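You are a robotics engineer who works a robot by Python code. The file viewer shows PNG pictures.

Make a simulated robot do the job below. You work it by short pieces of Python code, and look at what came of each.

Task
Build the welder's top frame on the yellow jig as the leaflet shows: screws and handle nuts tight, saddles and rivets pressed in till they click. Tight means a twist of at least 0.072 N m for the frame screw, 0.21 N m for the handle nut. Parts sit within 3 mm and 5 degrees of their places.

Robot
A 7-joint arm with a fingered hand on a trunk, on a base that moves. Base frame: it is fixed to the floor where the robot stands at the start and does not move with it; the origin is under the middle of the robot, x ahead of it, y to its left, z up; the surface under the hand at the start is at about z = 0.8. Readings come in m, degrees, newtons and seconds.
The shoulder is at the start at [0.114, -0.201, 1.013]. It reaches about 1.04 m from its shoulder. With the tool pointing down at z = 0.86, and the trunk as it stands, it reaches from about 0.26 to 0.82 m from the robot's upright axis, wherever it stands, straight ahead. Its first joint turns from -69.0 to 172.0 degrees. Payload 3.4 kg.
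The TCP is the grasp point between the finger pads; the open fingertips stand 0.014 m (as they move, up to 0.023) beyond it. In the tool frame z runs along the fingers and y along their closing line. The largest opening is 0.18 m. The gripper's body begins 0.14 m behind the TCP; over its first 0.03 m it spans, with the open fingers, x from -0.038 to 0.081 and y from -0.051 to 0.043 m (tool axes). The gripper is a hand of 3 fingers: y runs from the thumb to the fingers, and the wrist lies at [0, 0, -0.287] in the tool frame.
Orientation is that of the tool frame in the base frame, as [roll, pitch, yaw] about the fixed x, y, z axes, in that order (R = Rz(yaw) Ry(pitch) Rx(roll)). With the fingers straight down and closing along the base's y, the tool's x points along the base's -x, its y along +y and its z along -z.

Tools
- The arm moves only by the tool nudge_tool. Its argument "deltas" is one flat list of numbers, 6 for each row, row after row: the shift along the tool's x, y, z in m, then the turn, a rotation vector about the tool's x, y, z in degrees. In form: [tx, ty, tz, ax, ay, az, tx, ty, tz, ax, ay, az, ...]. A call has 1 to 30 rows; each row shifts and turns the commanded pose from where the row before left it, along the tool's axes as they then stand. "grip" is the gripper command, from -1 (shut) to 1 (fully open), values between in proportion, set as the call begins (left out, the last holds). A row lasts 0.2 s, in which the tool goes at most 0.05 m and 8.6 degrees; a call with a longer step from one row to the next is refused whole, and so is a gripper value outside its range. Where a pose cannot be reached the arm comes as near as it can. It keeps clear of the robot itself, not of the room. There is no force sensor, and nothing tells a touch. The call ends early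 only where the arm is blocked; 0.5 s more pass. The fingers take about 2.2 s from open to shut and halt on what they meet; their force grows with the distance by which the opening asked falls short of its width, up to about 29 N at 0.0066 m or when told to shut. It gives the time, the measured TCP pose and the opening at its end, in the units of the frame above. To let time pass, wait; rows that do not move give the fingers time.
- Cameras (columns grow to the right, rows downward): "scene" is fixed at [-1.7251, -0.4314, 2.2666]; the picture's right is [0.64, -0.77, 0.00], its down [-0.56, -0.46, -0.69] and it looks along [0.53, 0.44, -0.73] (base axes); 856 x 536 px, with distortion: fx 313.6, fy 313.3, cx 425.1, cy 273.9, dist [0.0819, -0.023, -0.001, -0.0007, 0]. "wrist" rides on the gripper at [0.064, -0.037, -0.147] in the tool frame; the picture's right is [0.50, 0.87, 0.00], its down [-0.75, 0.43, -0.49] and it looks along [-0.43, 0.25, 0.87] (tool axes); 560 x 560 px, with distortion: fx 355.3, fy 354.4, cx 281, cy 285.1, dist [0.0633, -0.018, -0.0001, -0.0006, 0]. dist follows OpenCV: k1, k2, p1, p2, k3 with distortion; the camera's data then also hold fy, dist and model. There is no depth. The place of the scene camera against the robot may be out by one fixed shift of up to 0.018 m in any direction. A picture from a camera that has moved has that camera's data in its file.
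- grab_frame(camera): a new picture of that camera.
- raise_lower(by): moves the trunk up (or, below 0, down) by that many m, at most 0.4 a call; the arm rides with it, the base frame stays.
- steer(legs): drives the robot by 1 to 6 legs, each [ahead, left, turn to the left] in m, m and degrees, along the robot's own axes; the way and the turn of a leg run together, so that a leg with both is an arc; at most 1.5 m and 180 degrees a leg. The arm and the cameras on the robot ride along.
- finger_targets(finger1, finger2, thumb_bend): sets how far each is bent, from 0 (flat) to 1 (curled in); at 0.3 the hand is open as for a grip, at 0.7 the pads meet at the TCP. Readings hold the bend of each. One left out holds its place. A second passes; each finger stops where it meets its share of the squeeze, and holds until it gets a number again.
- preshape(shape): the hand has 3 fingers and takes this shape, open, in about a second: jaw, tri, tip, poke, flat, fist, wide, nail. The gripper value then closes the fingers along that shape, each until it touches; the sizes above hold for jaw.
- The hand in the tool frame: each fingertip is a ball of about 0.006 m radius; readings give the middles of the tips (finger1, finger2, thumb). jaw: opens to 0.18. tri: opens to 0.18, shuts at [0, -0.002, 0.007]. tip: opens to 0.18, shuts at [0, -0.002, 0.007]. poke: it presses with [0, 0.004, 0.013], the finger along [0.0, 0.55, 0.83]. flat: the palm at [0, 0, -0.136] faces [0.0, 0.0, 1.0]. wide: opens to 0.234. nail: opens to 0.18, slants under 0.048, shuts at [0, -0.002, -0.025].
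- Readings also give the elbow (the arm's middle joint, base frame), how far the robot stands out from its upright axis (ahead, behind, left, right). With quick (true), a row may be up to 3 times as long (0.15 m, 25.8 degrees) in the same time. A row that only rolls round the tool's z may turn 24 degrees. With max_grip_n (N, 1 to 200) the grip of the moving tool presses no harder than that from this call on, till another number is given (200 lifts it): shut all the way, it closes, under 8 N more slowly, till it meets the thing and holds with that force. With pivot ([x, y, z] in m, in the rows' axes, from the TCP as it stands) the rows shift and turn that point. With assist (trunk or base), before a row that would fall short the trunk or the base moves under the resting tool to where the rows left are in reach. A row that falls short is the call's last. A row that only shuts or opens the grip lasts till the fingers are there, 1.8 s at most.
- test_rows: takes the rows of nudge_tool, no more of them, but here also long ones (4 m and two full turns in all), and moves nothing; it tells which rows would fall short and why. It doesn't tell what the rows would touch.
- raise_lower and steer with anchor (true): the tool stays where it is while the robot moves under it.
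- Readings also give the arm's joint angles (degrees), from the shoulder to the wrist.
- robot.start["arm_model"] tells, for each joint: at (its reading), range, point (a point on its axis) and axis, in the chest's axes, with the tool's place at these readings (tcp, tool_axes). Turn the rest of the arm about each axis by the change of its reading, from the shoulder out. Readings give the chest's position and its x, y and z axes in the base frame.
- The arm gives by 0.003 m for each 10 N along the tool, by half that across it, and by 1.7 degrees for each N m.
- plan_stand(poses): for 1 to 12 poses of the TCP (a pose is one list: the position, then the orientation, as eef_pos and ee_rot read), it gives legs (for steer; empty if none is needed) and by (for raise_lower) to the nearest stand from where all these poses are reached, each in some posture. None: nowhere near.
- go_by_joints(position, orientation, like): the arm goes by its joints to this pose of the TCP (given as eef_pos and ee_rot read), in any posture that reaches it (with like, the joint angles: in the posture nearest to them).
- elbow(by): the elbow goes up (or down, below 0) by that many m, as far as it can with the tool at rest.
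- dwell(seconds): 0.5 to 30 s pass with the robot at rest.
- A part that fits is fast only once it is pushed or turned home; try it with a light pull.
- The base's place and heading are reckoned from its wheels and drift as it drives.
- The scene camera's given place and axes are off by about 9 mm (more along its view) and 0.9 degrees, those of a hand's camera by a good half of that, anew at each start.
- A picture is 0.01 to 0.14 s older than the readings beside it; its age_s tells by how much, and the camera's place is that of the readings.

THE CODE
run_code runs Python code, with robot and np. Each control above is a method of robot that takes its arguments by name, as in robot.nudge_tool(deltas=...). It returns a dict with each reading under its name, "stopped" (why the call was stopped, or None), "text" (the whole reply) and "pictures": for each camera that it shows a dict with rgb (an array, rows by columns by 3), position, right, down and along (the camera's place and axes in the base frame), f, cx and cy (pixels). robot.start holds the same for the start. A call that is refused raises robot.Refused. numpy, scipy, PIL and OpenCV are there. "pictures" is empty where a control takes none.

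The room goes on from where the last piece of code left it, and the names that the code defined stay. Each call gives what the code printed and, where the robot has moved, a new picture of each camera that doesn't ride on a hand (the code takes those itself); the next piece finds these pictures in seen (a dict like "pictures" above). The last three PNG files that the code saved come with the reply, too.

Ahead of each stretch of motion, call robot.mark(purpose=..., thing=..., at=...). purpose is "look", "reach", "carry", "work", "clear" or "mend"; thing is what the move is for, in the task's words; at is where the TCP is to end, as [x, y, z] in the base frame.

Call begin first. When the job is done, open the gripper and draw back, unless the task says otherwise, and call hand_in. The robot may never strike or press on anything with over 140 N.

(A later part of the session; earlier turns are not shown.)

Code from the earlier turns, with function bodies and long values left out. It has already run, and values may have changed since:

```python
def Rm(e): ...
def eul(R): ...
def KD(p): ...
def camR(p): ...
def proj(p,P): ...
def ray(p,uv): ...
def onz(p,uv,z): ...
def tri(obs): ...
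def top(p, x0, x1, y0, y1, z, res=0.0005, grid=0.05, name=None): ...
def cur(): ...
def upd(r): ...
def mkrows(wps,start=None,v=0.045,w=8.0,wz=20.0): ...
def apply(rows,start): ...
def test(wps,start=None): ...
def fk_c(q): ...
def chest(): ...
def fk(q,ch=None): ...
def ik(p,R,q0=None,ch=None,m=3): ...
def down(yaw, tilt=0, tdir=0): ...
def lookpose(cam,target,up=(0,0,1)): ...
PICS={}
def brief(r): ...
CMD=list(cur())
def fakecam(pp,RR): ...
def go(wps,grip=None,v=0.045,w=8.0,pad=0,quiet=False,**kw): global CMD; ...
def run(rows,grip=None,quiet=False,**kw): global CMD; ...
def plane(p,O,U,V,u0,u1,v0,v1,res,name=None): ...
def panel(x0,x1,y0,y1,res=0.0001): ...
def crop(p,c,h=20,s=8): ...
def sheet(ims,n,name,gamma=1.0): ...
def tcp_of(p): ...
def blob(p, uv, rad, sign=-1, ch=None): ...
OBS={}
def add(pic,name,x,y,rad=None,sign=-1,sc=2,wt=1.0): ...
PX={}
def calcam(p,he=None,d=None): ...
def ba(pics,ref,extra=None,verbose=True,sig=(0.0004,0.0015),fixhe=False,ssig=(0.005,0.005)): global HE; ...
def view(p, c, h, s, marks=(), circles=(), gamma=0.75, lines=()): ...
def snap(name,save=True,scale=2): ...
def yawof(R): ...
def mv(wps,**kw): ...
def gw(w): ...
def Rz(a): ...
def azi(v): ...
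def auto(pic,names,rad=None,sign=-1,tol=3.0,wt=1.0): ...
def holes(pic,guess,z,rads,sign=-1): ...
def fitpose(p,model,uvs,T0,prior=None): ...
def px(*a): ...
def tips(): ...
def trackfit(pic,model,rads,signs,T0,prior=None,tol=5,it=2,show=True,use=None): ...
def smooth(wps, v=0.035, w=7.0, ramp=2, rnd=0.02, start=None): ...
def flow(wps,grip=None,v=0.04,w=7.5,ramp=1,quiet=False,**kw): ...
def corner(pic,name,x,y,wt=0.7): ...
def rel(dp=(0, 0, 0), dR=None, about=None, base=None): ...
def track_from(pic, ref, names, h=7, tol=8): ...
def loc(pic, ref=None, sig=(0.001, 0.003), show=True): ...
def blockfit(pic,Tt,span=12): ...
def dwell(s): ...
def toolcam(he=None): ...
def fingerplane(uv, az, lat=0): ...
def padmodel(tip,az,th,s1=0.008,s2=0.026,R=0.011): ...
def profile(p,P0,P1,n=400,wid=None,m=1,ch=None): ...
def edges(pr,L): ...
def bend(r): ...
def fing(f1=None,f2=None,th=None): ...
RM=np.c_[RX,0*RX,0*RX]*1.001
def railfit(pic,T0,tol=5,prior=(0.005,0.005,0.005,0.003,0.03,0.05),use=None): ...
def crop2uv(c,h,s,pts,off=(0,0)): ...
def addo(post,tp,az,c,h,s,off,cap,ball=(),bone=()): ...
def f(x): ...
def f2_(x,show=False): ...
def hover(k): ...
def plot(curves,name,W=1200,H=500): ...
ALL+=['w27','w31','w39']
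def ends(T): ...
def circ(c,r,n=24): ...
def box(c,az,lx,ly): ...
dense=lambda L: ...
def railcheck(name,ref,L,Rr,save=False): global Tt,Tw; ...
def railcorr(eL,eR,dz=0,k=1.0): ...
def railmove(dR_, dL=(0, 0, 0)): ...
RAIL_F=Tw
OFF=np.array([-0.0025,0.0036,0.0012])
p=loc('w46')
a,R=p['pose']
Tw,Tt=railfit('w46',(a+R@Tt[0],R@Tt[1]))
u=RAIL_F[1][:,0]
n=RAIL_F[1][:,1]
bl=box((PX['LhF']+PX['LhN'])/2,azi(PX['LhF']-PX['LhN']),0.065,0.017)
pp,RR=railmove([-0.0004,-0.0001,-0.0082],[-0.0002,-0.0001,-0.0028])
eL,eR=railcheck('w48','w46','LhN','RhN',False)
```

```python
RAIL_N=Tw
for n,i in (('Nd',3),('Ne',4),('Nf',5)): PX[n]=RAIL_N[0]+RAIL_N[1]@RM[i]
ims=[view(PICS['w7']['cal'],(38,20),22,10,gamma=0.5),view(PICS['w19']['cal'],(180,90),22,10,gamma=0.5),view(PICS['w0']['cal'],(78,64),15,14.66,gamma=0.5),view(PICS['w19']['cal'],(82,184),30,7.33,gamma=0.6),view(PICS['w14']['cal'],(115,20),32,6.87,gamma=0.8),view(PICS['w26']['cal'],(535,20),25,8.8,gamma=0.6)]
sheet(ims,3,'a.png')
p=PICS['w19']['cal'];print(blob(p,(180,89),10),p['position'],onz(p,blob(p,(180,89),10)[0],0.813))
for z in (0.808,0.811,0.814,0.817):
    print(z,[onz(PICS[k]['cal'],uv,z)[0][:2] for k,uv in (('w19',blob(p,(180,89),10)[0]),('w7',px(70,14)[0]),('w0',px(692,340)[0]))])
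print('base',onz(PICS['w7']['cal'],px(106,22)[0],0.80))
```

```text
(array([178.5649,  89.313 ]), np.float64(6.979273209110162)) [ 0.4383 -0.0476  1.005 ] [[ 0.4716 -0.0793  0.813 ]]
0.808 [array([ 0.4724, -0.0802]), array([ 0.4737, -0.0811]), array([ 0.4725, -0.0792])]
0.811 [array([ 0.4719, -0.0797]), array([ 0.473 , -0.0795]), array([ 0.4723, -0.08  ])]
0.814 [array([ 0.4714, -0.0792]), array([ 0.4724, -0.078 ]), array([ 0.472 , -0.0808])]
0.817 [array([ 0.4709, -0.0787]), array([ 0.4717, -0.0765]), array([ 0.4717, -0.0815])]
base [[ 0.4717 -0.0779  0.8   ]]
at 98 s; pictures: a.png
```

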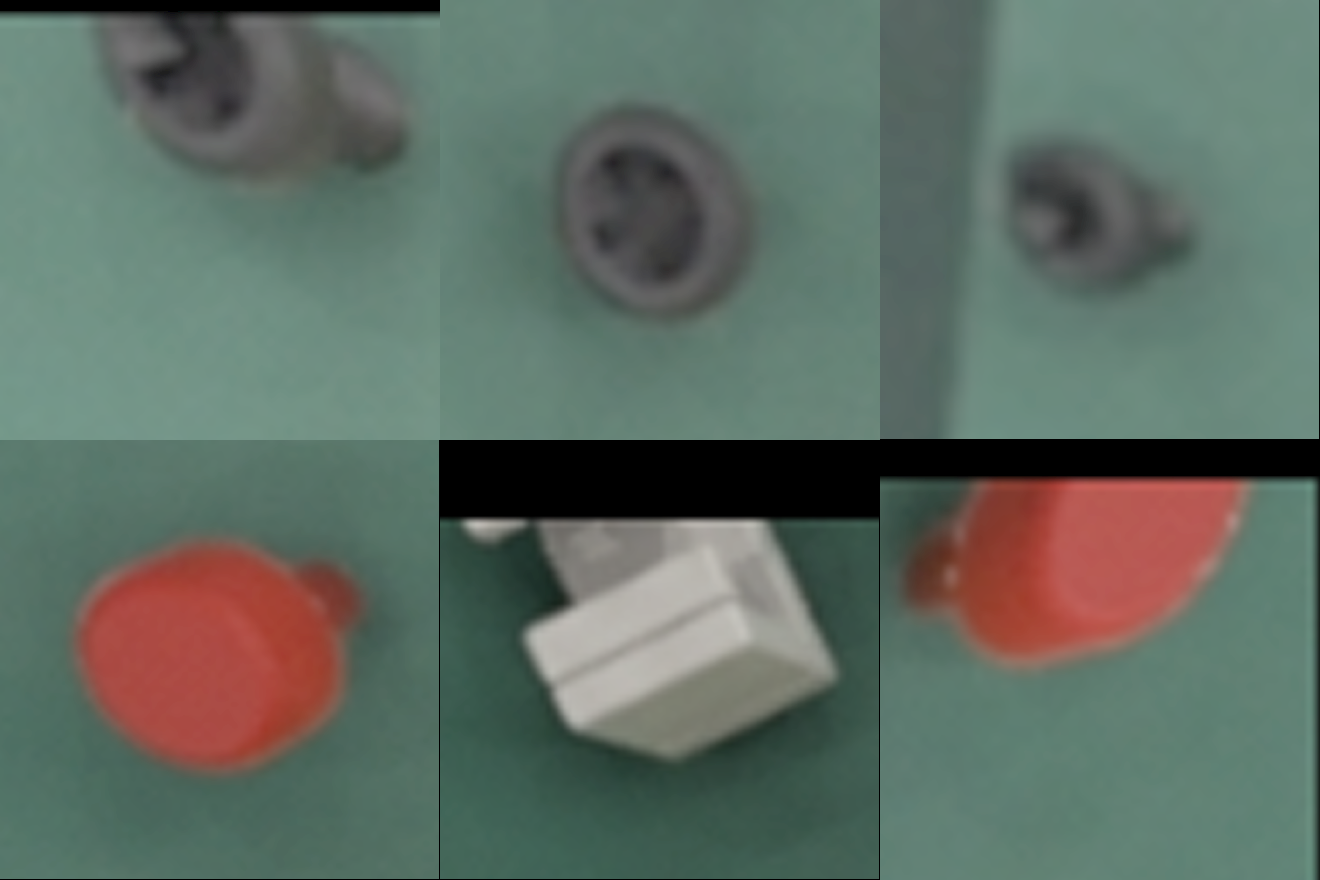

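```python
here=CMD[0]+OFF
robot.mark(purpose='clear',thing='near rail',at=[float(here[0]),float(here[1]),0.87])
run(np.zeros((1,6)),grip=gw(0.042),quiet=True)
s1=np.array([0.4717,-0.0795,0.813]);Rs=down(96.4)
robot.mark(purpose='reach',thing='first screw',at=[float(s1[0]),float(s1[1]),0.819])
flow([(here+[0,0,0.025],None,0.025),([0.435,0.05,0.905],Rs),([0.46,-0.05,0.905],Rs),([s1[0],s1[1],0.875],Rs)],v=0.045,ramp=0,quiet=True)
flow([([s1[0],s1[1],0.84],Rs)],v=0.025,grip=gw(0.024),ramp=0);tips()
p=snap('w49')
```

```text
t 102.2 pos [0.4708, -0.0804, 0.8417] rot [179.9, -0.2, -83.5] w 0.0273 q [124.8, 90.7, -86.5, 117.9, -81.2, 107.7, 21.8] stop None
   meas-cmd mm [-3.4  2.7  2.9] deg [-0.21  0.08  0.1 ]
   tips [[15.1, 7.6, 6.7], [-15.3, 8.0, 5.7], [0.3, -18.4, 6.1]] bend [0.65, 0.65, 0.64] w 0.0273
w49 pose [ 0.4711 -0.0784  0.8426] yaw 96.56 tilt [ 0.08 -0.23] | meas-cmd [-3.1  4.7  3.8] [-0.23 -0.08  0.16]
at 102 s; pictures: scene, w49.png
```

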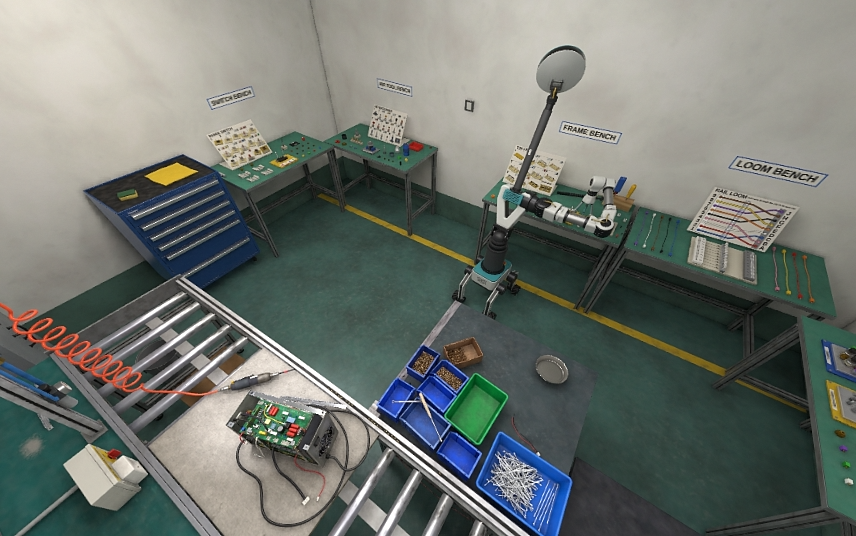

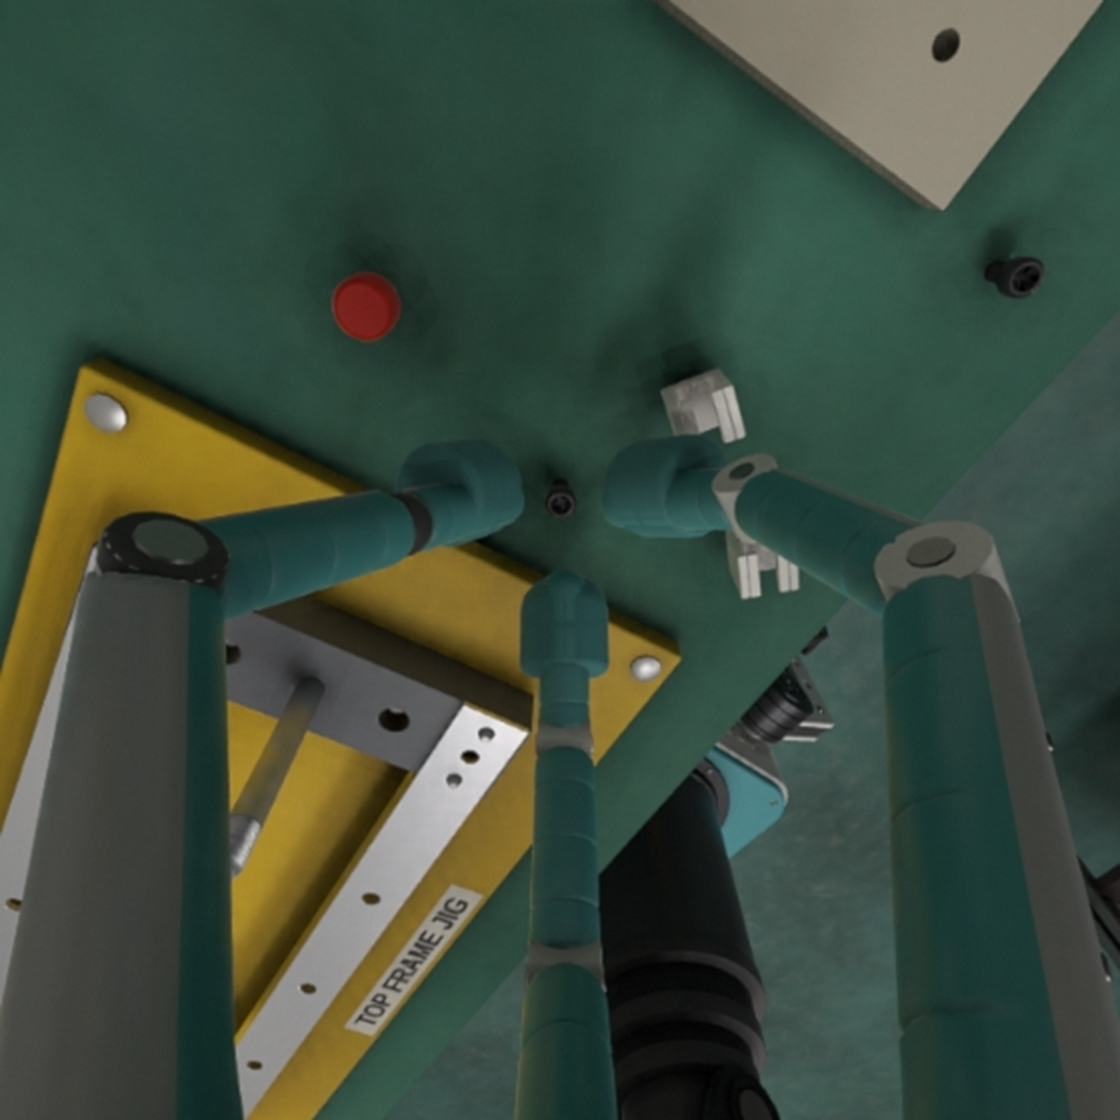

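```python
for n,i in (('Nb',1),('Nh',7)): PX[n]=RAIL_N[0]+RAIL_N[1]@RM[i]
for n,i in (('Fb',1),('Fh',7)): PX[n]=RAIL_F[0]+RAIL_F[1]@RM[i]
PX['RHN']=PX['RhN']+0.25*(PX['RhF']-PX['RhN'])
for n,x,y,r_ in [('Nh',469,757,3.8),('Nf',371,899,3.7),('Ne',308,988,3.3),('Nd',255,1066,3)]: add('w49',n,x,y,r_)
add('w49','RHN',394,719,wt=0.4)
for n,x,y in [('C3',106,412),('C4',646,668)]: add('w49',n,x,y,wt=0.6)
for n,x,y in [('T1',482,895),('T2',452,884),('T3',345,1026),('T4',372,1037)]: add('w49',n,x,y,wt=0.3)
p=loc('w49')
def sock(pic,x,y,r): return blob(PICS[pic],px(x,y)[0],r,-1)
c49=sock('w49',561,503,4.5);c19=sock('w19',358,179,7);print(c49,c19)
X,e=tri([(p,c49[0]),(PICS['w19']['cal'],c19[0])]);print(X,e)
def screwlines(c,H=0.013,hh=0.0045,rh=0.0045,rs=0.002,ax=(0,0,1)):
    c=np.array(c);ax=np.array(ax,float);return [circ(c,rh),circ(c-ax*hh,rh),circ(c-ax*H,rs)]
c2_=sock('w49',1022,276,7);print(c2_);X2=onz(p,c2_[0],X[2])[0];print(X2)
sheet([view(p,proj(p,X-[0,0,0.005])[0],18,14,lines=screwlines(X),gamma=0.5),view(p,proj(p,X2-[0,0,0.005])[0],18,14,lines=screwlines(X2),gamma=0.5),view(p,proj(p,X-[0,0,0.005])[0],18,14,gamma=0.5),view(p,proj(p,X2-[0,0,0.005])[0],18,14,gamma=0.5)],2,'a.png')
```

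```text
loc w49 11 feat, med 0.27 corr [-0.21 -1.42 -1.46  0.01  0.15 -0.05] true-cmd [-3.3  3.3  2.4] [('C4', 1.9)]
(array([280.0053, 252.9887]), np.float64(3.597860758581524)) (array([178.652 ,  89.2907]), np.float64(6.526226410388148))
[ 0.4715 -0.0791  0.8138] [array([ 0.2, -0. ]), array([0. , 0.3])]
(array([512.729 , 139.0102]), np.float64(6.269870089858174))
[ 0.4194 -0.1891  0.8138]
at 102 s; pictures: a.png
```

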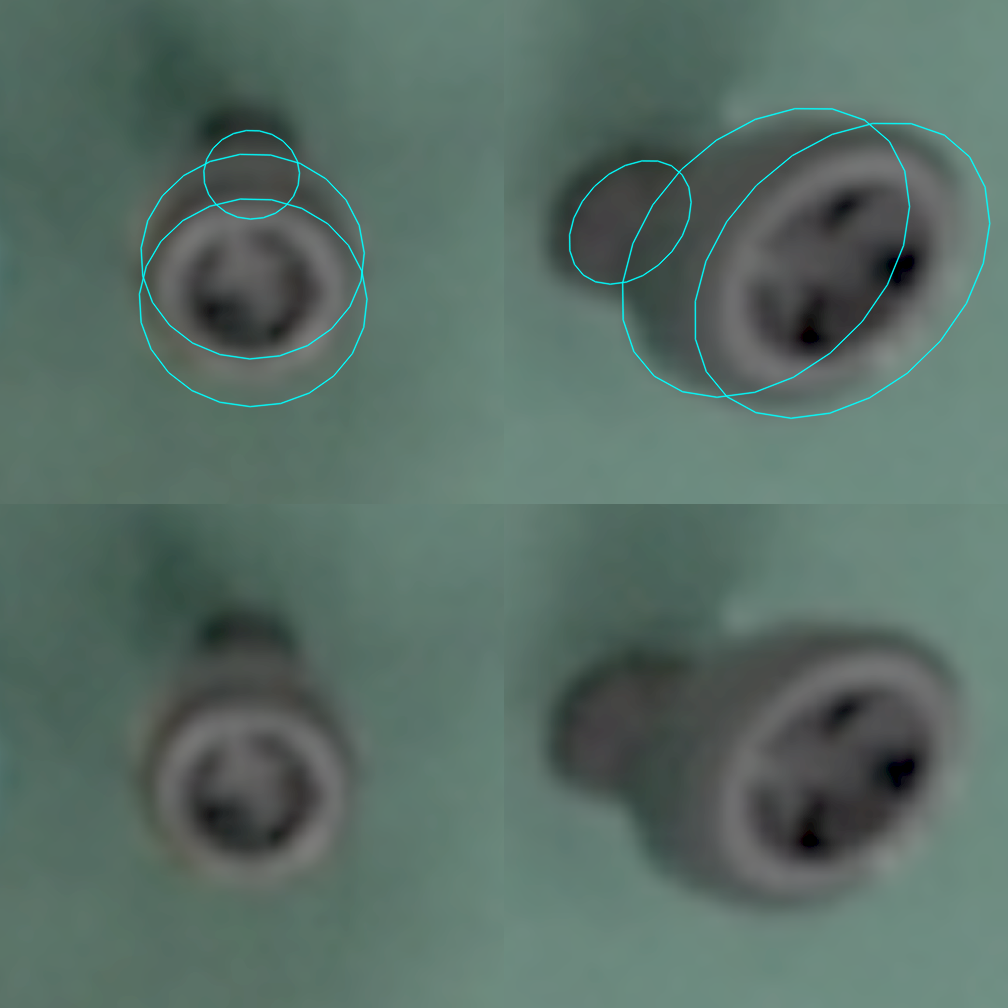

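```python
HC=np.array([0.00055,-0.0002,0.0092])   # physical centre of the three tips in my tool frame
def goto_true(p,target,R=None):
    # commanded pose that brings the true TCP (as fixed in picture p) to target
    a,Rt=p['pose'];pp,RR=rel(np.array(target)-a)
    return pp,(RR if R is None else R)
S1=np.array([0.4715,-0.0793,0.8134]);PX['s1']=S1;OBS[('w49','s1')]=(c49[0],0.5)
tg=S1+[0,0,-0.002]-p['pose'][1]@HC;print(tg)
pp,RR=goto_true(p,tg);flow([(pp,RR,0.008)],ramp=0,grip=gw(0.017));tips()
p=snap('w50',False);p=loc('w50','w49');a,R=p['pose']
print('head in tool',R.T@(S1+[0,0,-0.002]-a)*1000)
def tipcirc(p,dz=0.0022):
    a,R=p['pose'];return [(a+R@(t+[0.00055,-0.0001,dz]),0.0062) for t in p['tips']]
view(p,(283,268),45,10,lines=screwlines(S1,0.0135,0.004,0.0042),circles=tipcirc(p),gamma=0.55).save('a.png')
```

```text
[ 0.4713 -0.0787  0.8206]
t 103.3 pos [0.4726, -0.0784, 0.8205] rot [179.8, -0.2, -83.5] w 0.0172 q [122.6, 91.6, -87.6, 119.0, -82.7, 104.7, 21.6] stop None
   meas-cmd mm [-2.   3.6  2.3] deg [-0.22  0.18  0.1 ]
   tips [[12.4, 7.5, 6.9], [-12.1, 6.6, 6.5], [0.1, -15.1, 7.1]] bend [0.67, 0.67, 0.66] w 0.0172
w50 pose [ 0.4714 -0.0784  0.8195] yaw 96.61 tilt [ 0.13 -0.19] | meas-cmd [-3.2  3.6  1.3] [-0.19 -0.13  0.21]
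  loc w50 10 feat, med 0.15 corr [-0.16 -0.06  0.18 -0.    0.14 -0.17] true-cmd [-3.4  3.6  1.5] []
head in tool [ 0.8267 -0.2149  8.3022]
at 104 s; pictures: scene, a.png
```

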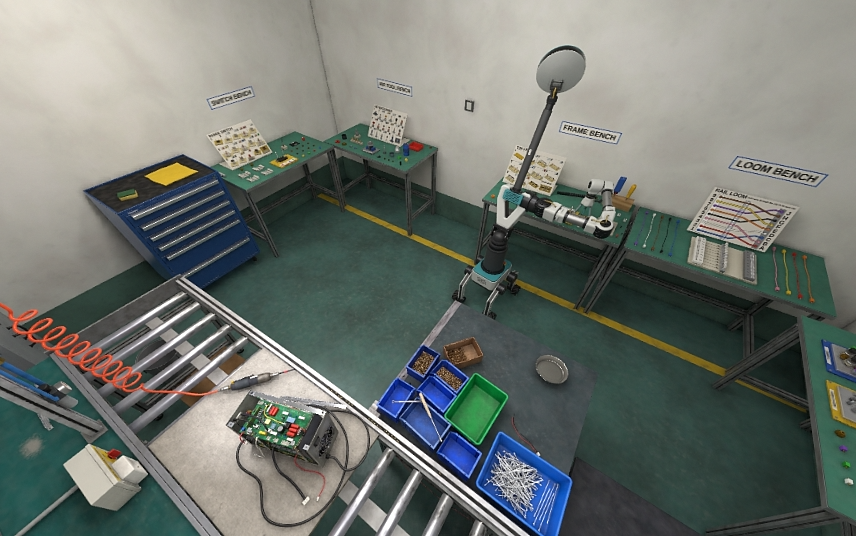

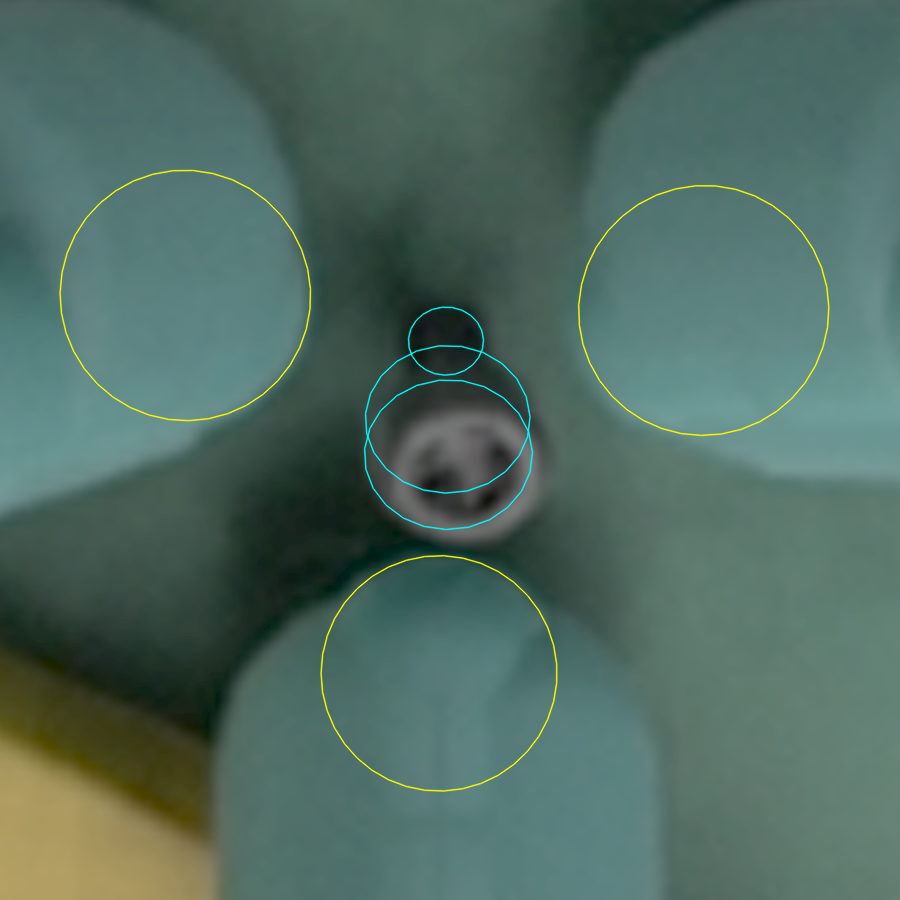

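```python
p=snap('w51',False);p=loc('w51','w49')
sheet([view(p,(283,268),45,7,lines=screwlines(S1,0.0135,0.004,0.0042),circles=tipcirc(p),gamma=0.55),view(p,(283,268),45,7,gamma=0.45)],2,'a.png')
print(p['age_s'])
```

```text
w51 pose [ 0.4713 -0.0783  0.8196] yaw 96.62 tilt [ 0.13 -0.17] | meas-cmd [-3.2  3.8  1.4] [-0.17 -0.13  0.21]
  loc w51 10 feat, med 0.14 corr [-0.13 -0.09  0.18 -0.01  0.16 -0.15] true-cmd [-3.4  3.7  1.6] []
0.015
at 104 s; pictures: a.png
```

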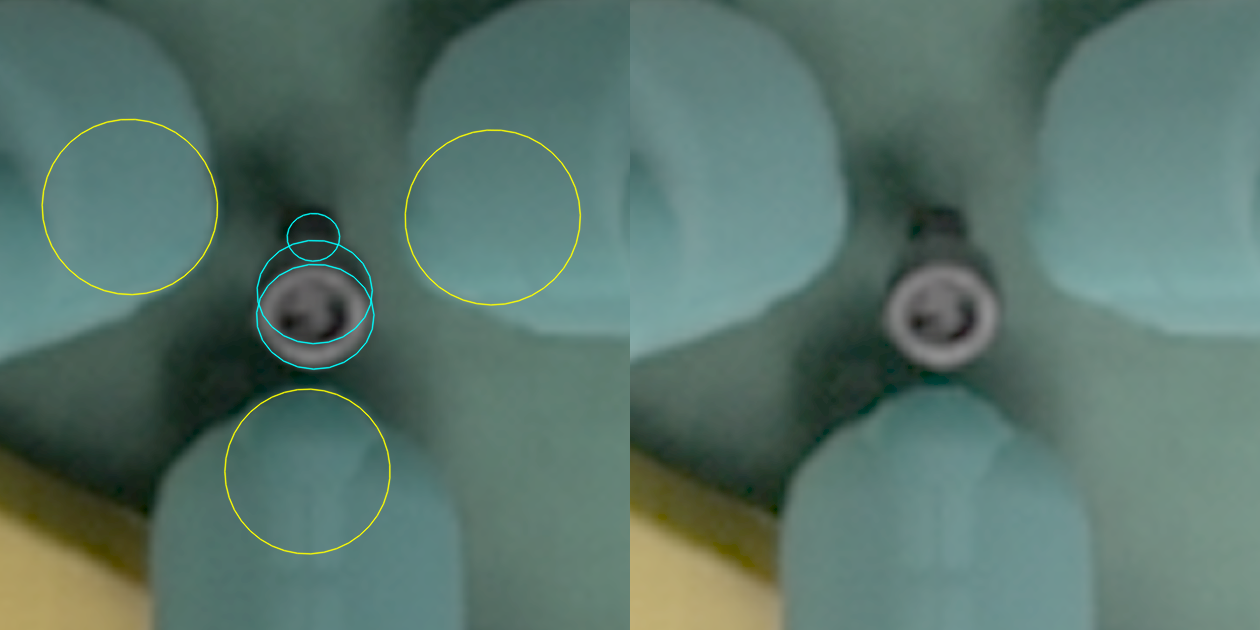

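```python
run(np.zeros((1,6)),grip=-1,max_grip_n=3);tips()
p=snap('w52',False);p=loc('w52','w49')
sheet([view(p,(283,268),35,9,lines=screwlines(S1,0.0135,0.004,0.0042),circles=tipcirc(p),gamma=0.55),view(p,(283,268),35,9,gamma=0.45)],2,'a.png')
```

```text
t 105.5 pos [0.4727, -0.0782, 0.8206] rot [179.9, -0.1, -83.5] w 0.0068 q [122.6, 91.6, -87.6, 119.0, -82.7, 104.7, 21.6] stop None
   meas-cmd mm [-1.9  3.8  2.4] deg [-0.11  0.09  0.1 ]
   tips [[9.3, 5.0, 6.9], [-7.1, 4.2, 6.5], [0.3, -7.6, 6.5]] bend [0.68, 0.69, 0.69] w 0.0068
w52 pose [ 0.4715 -0.0783  0.8196] yaw 96.63 tilt [ 0.14 -0.18] | meas-cmd [-3.1  3.7  1.4] [-0.18 -0.14  0.23]
  loc w52 10 feat, med 0.10 corr [-0.09 -0.11  0.28 -0.02  0.17 -0.14] true-cmd [-3.2  3.6  1.7] []
at 106 s; pictures: scene, a.png
```

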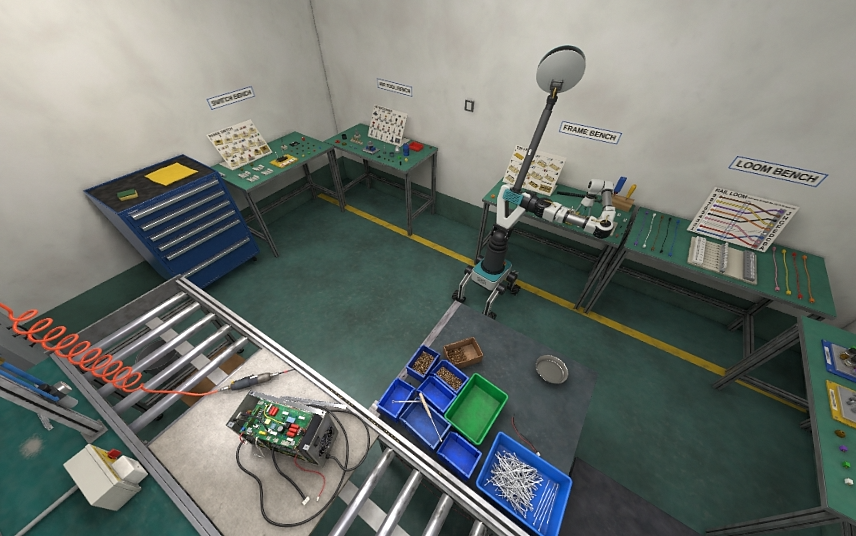

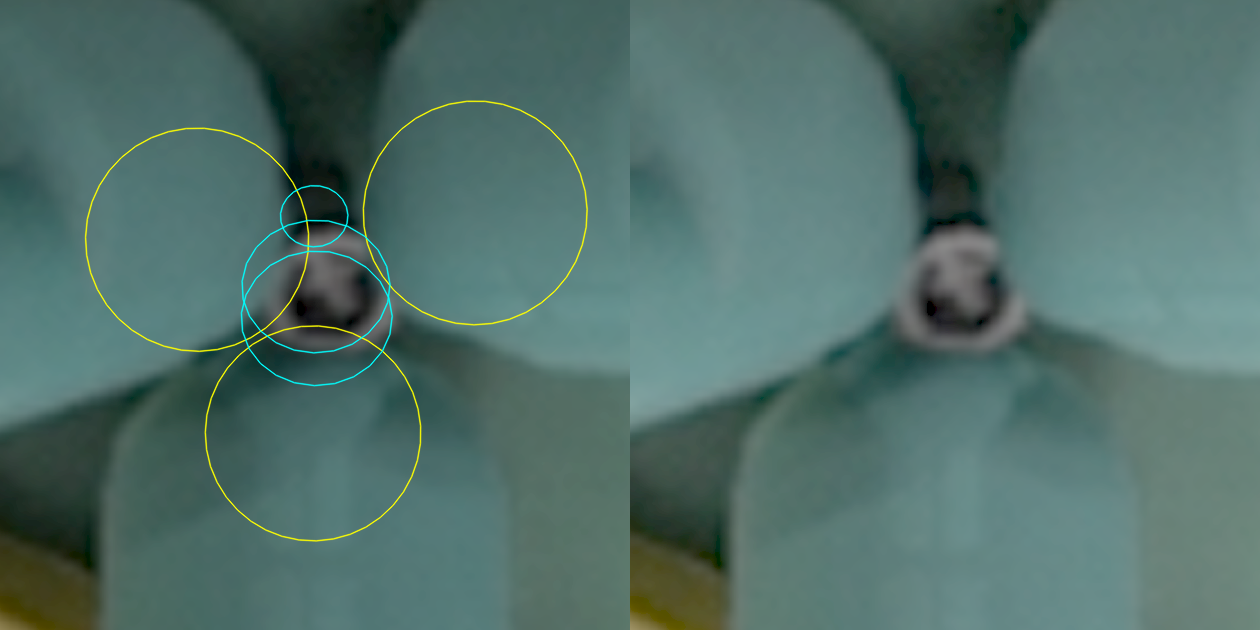

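```python
OFF=np.array([-0.0028,0.0036,0.0012])
hole=(PX['Fh']+[PX['RhF'][0],PX['RhF'][1],0.828])/2;print(hole)
Rs=down(96.4);tg=hole-Rs@np.array([0.0008,-0.0003,0]);tg[2]=0.853
here=CMD[0]+OFF
robot.mark(purpose='carry',thing='first screw',at=[float(tg[0]),float(tg[1]),0.843])
flow([(here+[0,0,0.016],None,0.008),([0.50,-0.078,0.855],Rs),([0.553,-0.05,0.857],Rs),(tg,Rs,0.025)],v=0.03,ramp=0);tips()
p=snap('w53')
```

```text
[0.5509 0.0132 0.8282]
t 107.8 pos [0.5512, 0.0126, 0.8536] rot [179.9, -0.2, -83.5] w 0.007 q [128.1, 71.2, -93.0, 111.2, -78.8, 102.4, 34.3] stop None
   meas-cmd mm [-2.1  2.2  1.8] deg [-0.21  0.08  0.1 ]
   tips [[9.3, 5.0, 6.9], [-7.1, 4.2, 6.5], [0.3, -7.6, 6.5]] bend [0.68, 0.69, 0.69] w 0.007
w53 pose [0.5508 0.0146 0.8539] yaw 96.56 tilt [ 0.21 -0.15] | meas-cmd [-2.5  4.2  2.1] [-0.15 -0.21  0.16]
at 108 s; pictures: scene, w53.png
```

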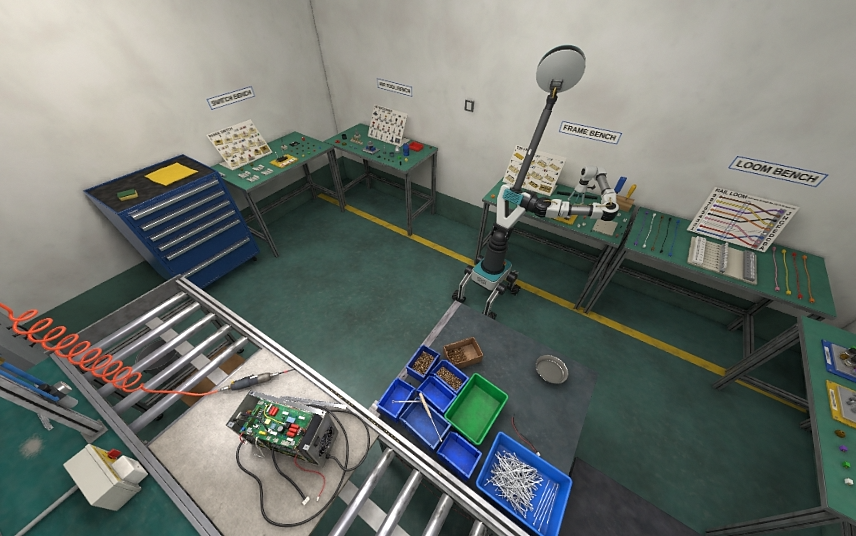

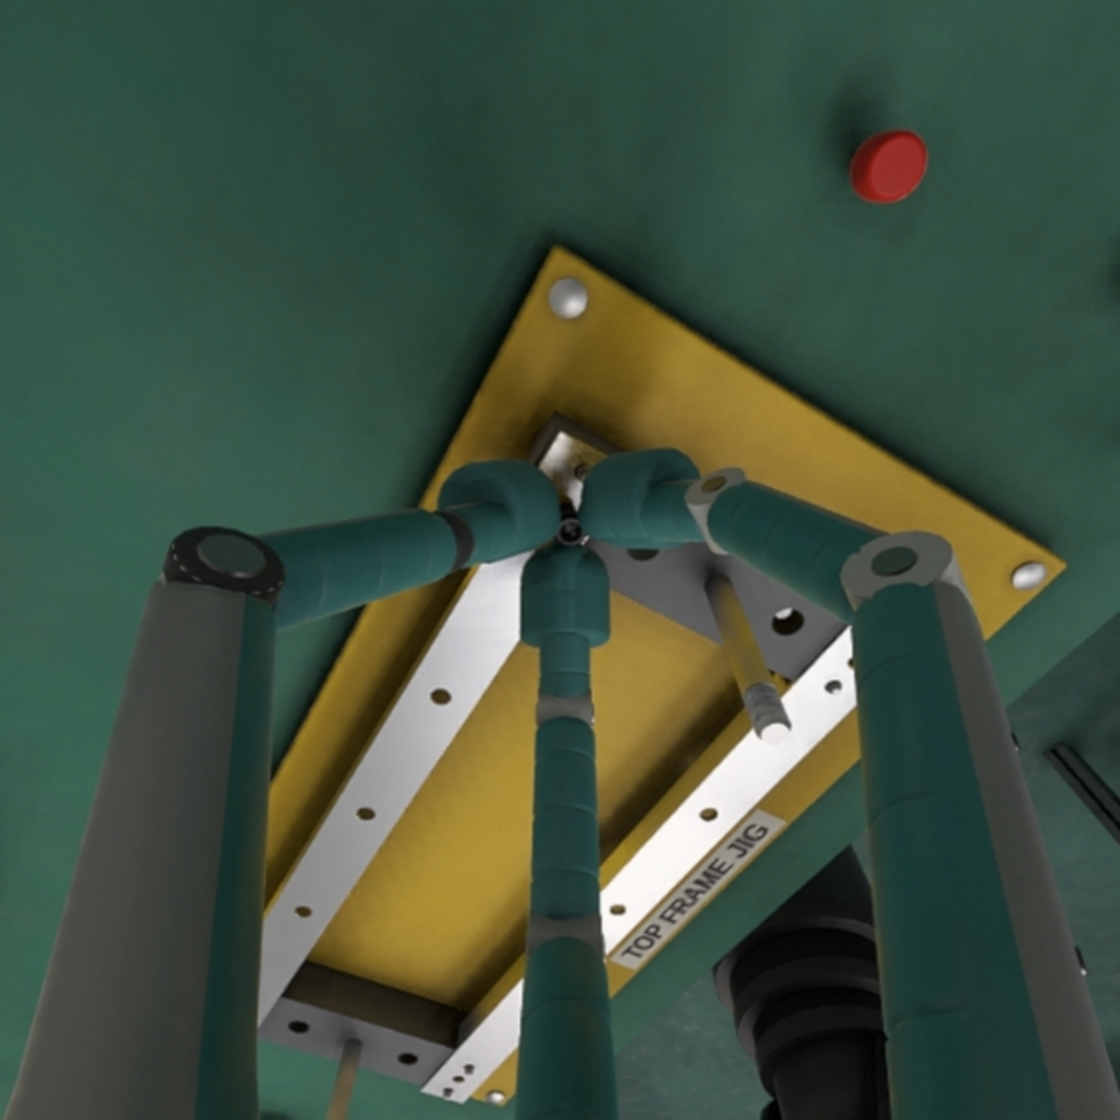

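```python
for n,x,y,r_ in [('Ff',441,696,4.6),('Fe',366,813,3.9),('Fd',304,911,3.3),('Nf',709,814,3.8),('Ne',617,909,3.2),('Nb',457,1079,2),('LHF',298,1026,4),('LHN',408,1058,3.7)]: add('w53',n,x,y,r_)
add('w53','Rstud',774,733,5,1);add('w53','RHN',788,621,wt=0.4)
for n,x,y in [('C3',568,298),('C4',1028,576),('C2',496,1098)]: add('w53',n,x,y,wt=0.6)
for n,x,y in [('T1',786,822),('T2',757,810),('T3',606,960),('T4',634,971),('J3',555,245),('J4',1067,567)]: add('w53',n,x,y,wt=0.3)
for k in ('w46','w49'): PICS[k].pop('cal',None)
OBS[('w44','Ff')]=(blob(calcam(PICS['w44']),px(744,893)[0],4.3)[0],1.0)
ALL+=['w46','w49','w53']
names=ba(ALL,2,sig=(0.0008,0.002),verbose=False)
for n in names:
    if n[0] in 'RLFNC': print(n,PX[n])
p=PICS['w53']['cal'];a,R=p['pose'];print('true-cmd',(a-CMD[0])*1000)
uF=PX['Fd']-PX['Ff'];uF/=np.linalg.norm(uF);hF=PX['Fe']-uF*0.1372;print(hF,PX['RhF'])
hd=a+R@[0.0016,-0.0008,0.0063]
sheet([view(p,(283,255),30,10,lines=[circ(hF,0.0025)]+screwlines(hd,0.0135,0.004,0.0042),gamma=0.55),view(p,(283,255),30,10,gamma=0.45)],2,'a.png')
```

```text
far w53 Rstud [-1.6433  9.847 ]
HE mm [ 5.19 -3.83 -5.75] deg [-0.03  0.03 -0.24] sd [0.41 0.41 2.05] [0.06 0.06 0.08]
stands [0, 1] [[ 0.72 -1.66  0.  ]
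 [ 1.87  0.95  0.03]]
C1 [0.5377 0.3316 0.8096]
C2 [0.3716 0.3122 0.8094]
C3 [ 0.58   -0.0279  0.8097]
C4 [ 0.4142 -0.0473  0.8094]
Fd [0.5287 0.2093 0.8284]
Fe [0.5356 0.1497 0.8284]
L1 [0.4933 0.2822 0.8207]
L2 [0.4416 0.2761 0.8207]
LHF [0.4938 0.2821 0.8266]
LHN [0.4418 0.2772 0.8261]
LhF [0.5196 0.2848 0.8263]
LhN [0.4162 0.2741 0.8265]
LpFi [0.5207 0.2739 0.8316]
LpNi [0.4176 0.2631 0.8318]
Lstud [0.4682 0.2793 0.8897]
Ne [0.4317 0.1377 0.8285]
Nf [0.4385 0.078  0.8287]
R1 [0.5254 0.0101 0.8199]
R2 [0.4737 0.0039 0.8196]
RHF [0.5249 0.0106 0.8266]
RHN [0.4733 0.004  0.8267]
RhF [0.5505 0.0137 0.8264]
RhN [0.4472 0.0015 0.8264]
RpFi [0.5493 0.0246 0.8316]
RpFo [0.5519 0.0027 0.8316]
RpNi [0.446  0.0125 0.8314]
RpNo [ 0.4486 -0.0094  0.8315]
Rstud [0.4986 0.0075 0.8892]
true-cmd [-3.0901  3.4168  2.1261]
[0.5513 0.0134 0.8282] [0.5505 0.0137 0.8264]
at 108 s; pictures: a.png
```

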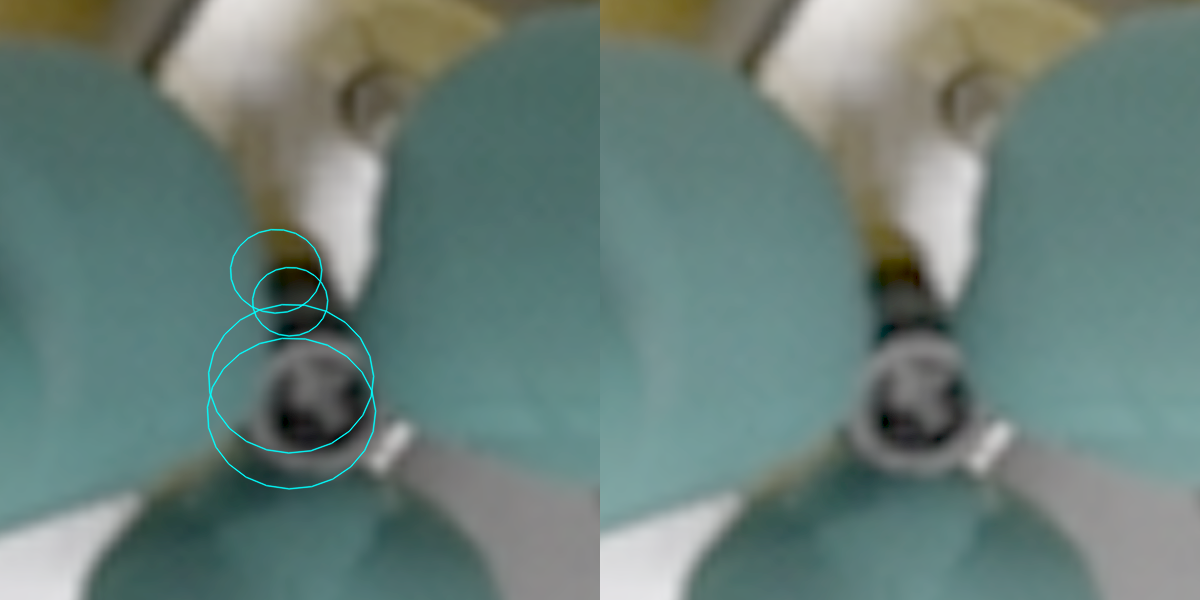

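```python
del OBS[('w53','Rstud')]
def attool(p,uv,zt):
    a,R=p['pose'];d=R.T@ray(p,uv)[0];o=R.T@(p['position']-a);return o+d*(zt-o[2])/d[2]
tip=attool(p,(282.8,254.2),0.0197);head=attool(p,(285,265.5),0.0063);print(tip*1000,head*1000)
hole=np.array([0.5510,0.0135,0.8283]);tw=a+R@tip;print((tw-hole)*1000)
d=hole-tw;d[2]=0.0015-(tw-hole)[2]
pp,RR=rel(d);flow([(pp,RR,0.003)],ramp=0);tips()
p=snap('w54',False);p=loc('w54','w53');a,R=p['pose'];print('tip-hole',(a+R@tip-hole)*1000)
sheet([view(p,(283,255),30,10,lines=[circ(hole,0.0025),circ(a+R@tip,0.002)],gamma=0.55),view(p,(283,255),30,10,gamma=0.45)],2,'a.png')
```

```text
[ 2.2757 -0.6697 19.7   ] [2.752  0.2042 6.3   ]
[ 0.2447 -1.9759  5.9387]
t 108.6 pos [0.5518, 0.015, 0.8485] rot [179.8, -0.1, -83.5] w 0.0069 q [127.5, 71.1, -93.1, 111.4, -79.1, 101.9, 34.5] stop None
   meas-cmd mm [-1.3  2.7  1.1] deg [-0.12  0.19  0.1 ]
   tips [[9.3, 5.0, 6.9], [-7.1, 4.2, 6.5], [0.3, -7.6, 6.5]] bend [0.68, 0.69, 0.69] w 0.0069
w54 pose [0.5505 0.0141 0.8495] yaw 96.45 tilt [ 0.03 -0.2 ] | meas-cmd [-2.6  1.7  2.1] [-0.2  -0.03  0.05]
  loc w54 17 feat, med 0.11 corr [ 0.11  1.05 -0.51 -0.01 -0.15  0.04] true-cmd [-2.5  2.8  1.6] [('T3', 1.9)]
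tip-hole [ 0.573  -0.6436  0.9795]
at 109 s; pictures: scene, a.png
```

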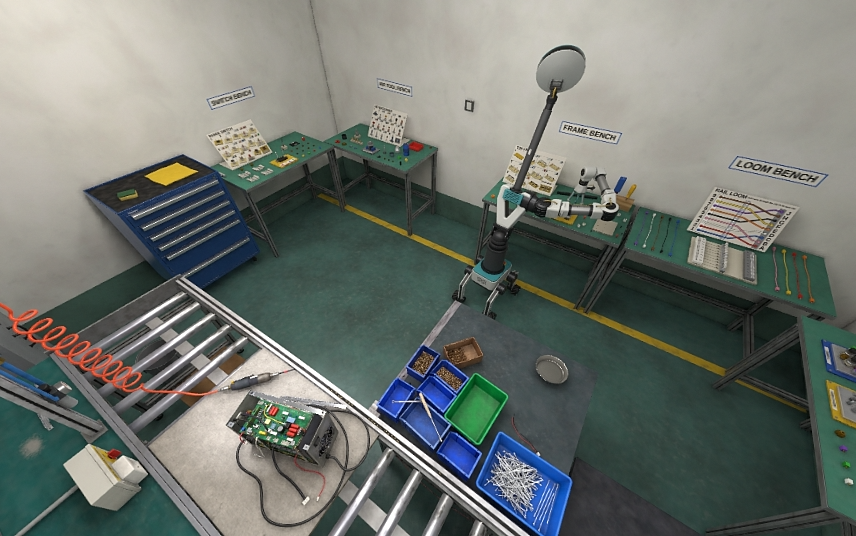

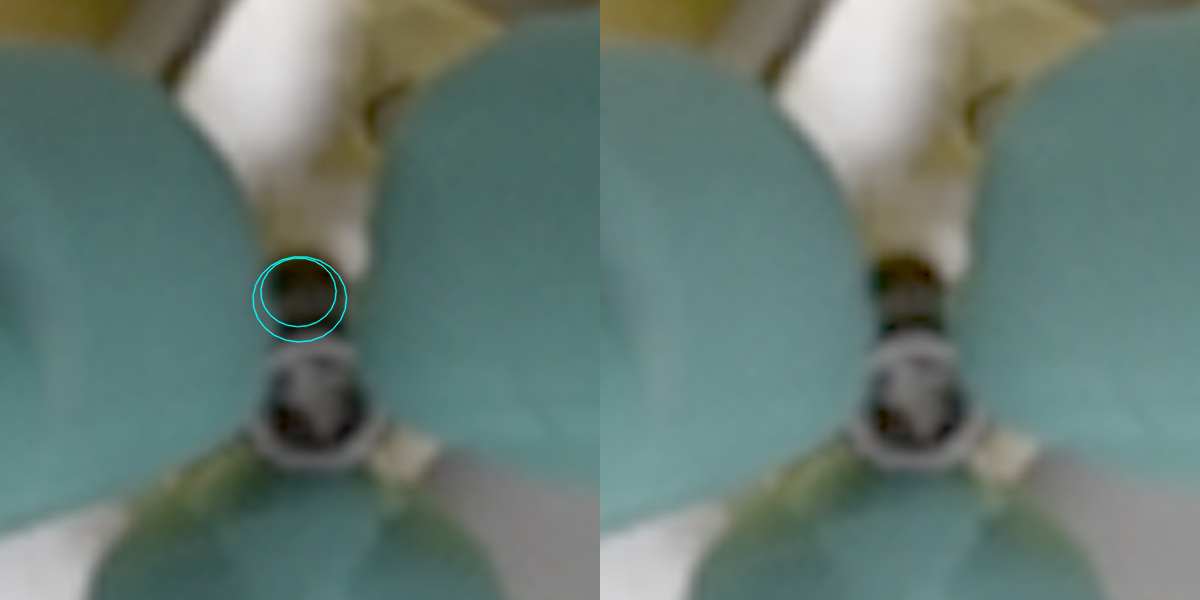

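```python
pp,RR=rel([-0.0006,0.0008,0]);flow([(pp,RR,0.002),(pp+[0,0,-0.004],RR,0.002)],ramp=0);tips()
p=snap('w55',False);p=loc('w55','w53');a,R=p['pose'];print('tip-hole',(a+R@tip-hole)*1000)
sheet([view(p,(283,255),30,10,lines=[circ(hole,0.0025),circ(a+R@tip,0.002),circ(a+R@head,0.0042)],gamma=0.55),view(p,(283,255),30,10,gamma=0.45)],2,'a.png')
```

```text
t 109.5 pos [0.551, 0.0152, 0.8447] rot [179.9, -0.2, -83.5] w 0.0069 q [127.1, 71.2, -93.2, 111.8, -79.3, 101.4, 34.7] stop None
   meas-cmd mm [-1.5  2.1  1.3] deg [-0.21  0.08  0.1 ]
   tips [[9.0, 5.6, 6.4], [-6.6, 5.5, 7.2], [0.3, -7.6, 6.5]] bend [0.68, 0.69, 0.68] w 0.0069
w55 pose [0.5496 0.0162 0.8458] yaw 96.56 tilt [ 0.11 -0.17] | meas-cmd [-2.8  3.   2.4] [-0.17 -0.11  0.16]
  loc w55 17 feat, med 0.13 corr [ 0.33  0.03 -0.87 -0.04 -0.06 -0.07] true-cmd [-2.5  3.1  1.5] []
tip-hole [-0.0467  0.4525 -3.1062]
at 110 s; pictures: scene, a.png
```

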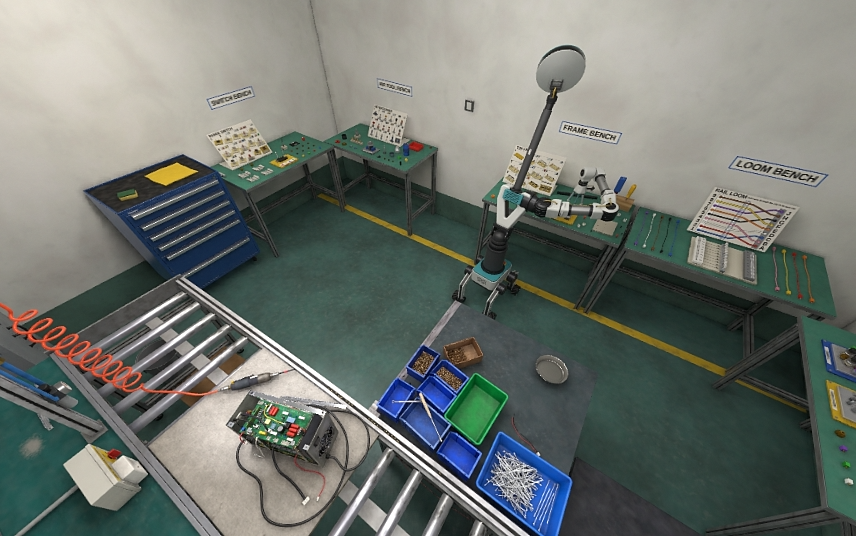

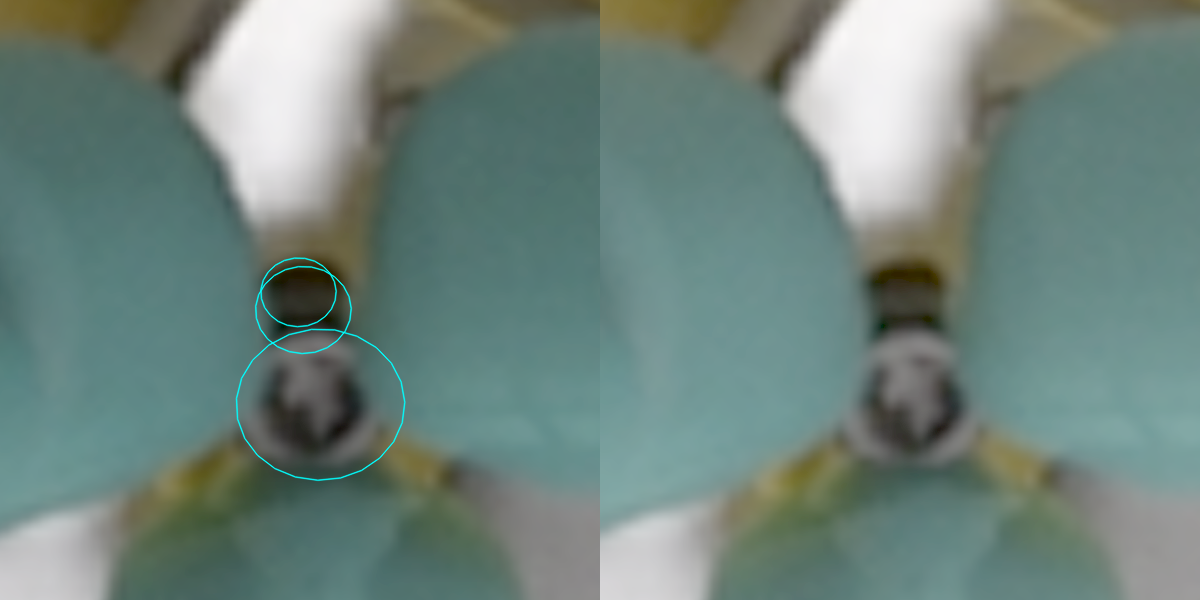

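```python
pp,RR=rel([0,-0.0002,-0.001]);flow([(pp,RR,0.002)],ramp=0,quiet=True)
robot.mark(purpose='clear',thing='first screw',at=[float(pp[0]),float(pp[1]),0.87])
run(np.zeros((1,6)),grip=gw(0.026));tips()
p=snap('w56',False);p=loc('w56','w53');a,R=p['pose']
def zmarks(c): return [np.array(c)+[0,0,z/1000] for z in (0,4,8,12)]
sheet([view(p,(283,255),30,10,lines=[circ(hole,0.0025)],marks=zmarks(hole),gamma=0.55),view(p,(283,255),30,10,gamma=0.45)],2,'a.png')
```

```text
t 111.2 pos [0.55, 0.0152, 0.8444] rot [179.9, -0.1, -83.5] w 0.026 q [127.0, 71.2, -93.2, 111.8, -79.4, 101.3, 34.7] stop None
   meas-cmd mm [-2.5  2.3  2. ] deg [-0.11  0.09  0.1 ]
   tips [[15.7, 9.2, 7.2], [-16.5, 9.7, 6.6], [0.4, -18.6, 7.3]] bend [0.65, 0.65, 0.64] w 0.026
w56 pose [0.5488 0.0167 0.8446] yaw 96.53 tilt [ 0.06 -0.16] | meas-cmd [-3.7  3.8  2.2] [-0.16 -0.06  0.13]
  loc w56 17 feat, med 0.12 corr [ 1.15 -0.24 -0.36 -0.02 -0.11 -0.03] true-cmd [-2.6  3.5  1.9] [('T2', 1.3), ('T3', 4.4)]
at 111 s; pictures: scene, a.png
```

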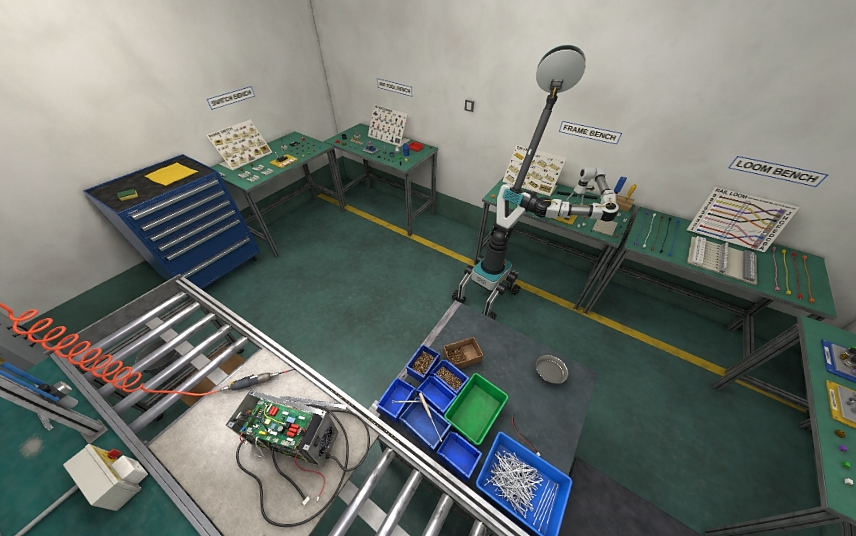

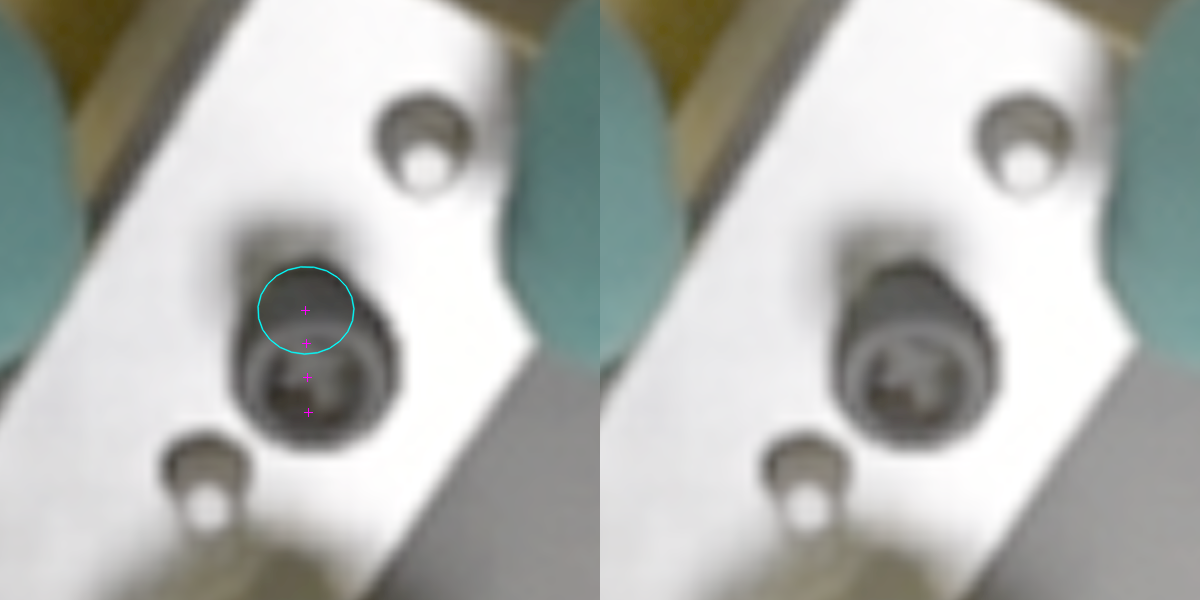

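```python
PX['hRF']=onz(p,(253+31.3,225+31),0.8283)[0]
p49=PICS['w49']['cal'];S2=onz(p49,px(1024,276)[0],0.8137)[0];print(S2,onz(p49,px((942,208),(945,45)),0.808))
Rs=down(36.4);here=CMD[0]+OFF
robot.mark(purpose='reach',thing='second screw',at=[float(S2[0]),float(S2[1]),0.82])
flow([(here+[0.001,-0.003,0.018],None,0.018),([0.55,-0.05,0.875],down(90)),([0.44,-0.175,0.872],Rs),([S2[0],S2[1],0.843],Rs,0.025)],v=0.045,ramp=0);tips()
p=snap('w57')
```

```text
[ 0.4202 -0.1887  0.8137] [[ 0.4444 -0.188   0.808 ]
 [ 0.4683 -0.2071  0.808 ]]
t 114.0 pos [0.4201, -0.1886, 0.8428] rot [180.0, 0.0, -143.7] w 0.0267 q [122.5, 104.8, -81.5, 111.7, -85.3, 111.7, 61.0] stop None
   meas-cmd mm [-2.9  3.7  1. ] deg [ 0.   0.  -0.1]
   tips [[15.7, 9.2, 7.2], [-16.5, 9.7, 6.6], [0.4, -18.6, 7.3]] bend [0.64, 0.64, 0.64] w 0.0267
w57 pose [ 0.4205 -0.1858  0.8426] yaw 36.30 tilt [ 0.04 -0.07] | meas-cmd [-2.5  6.5  0.8] [-0.07 -0.04 -0.1 ]
at 114 s; pictures: scene, w57.png
```

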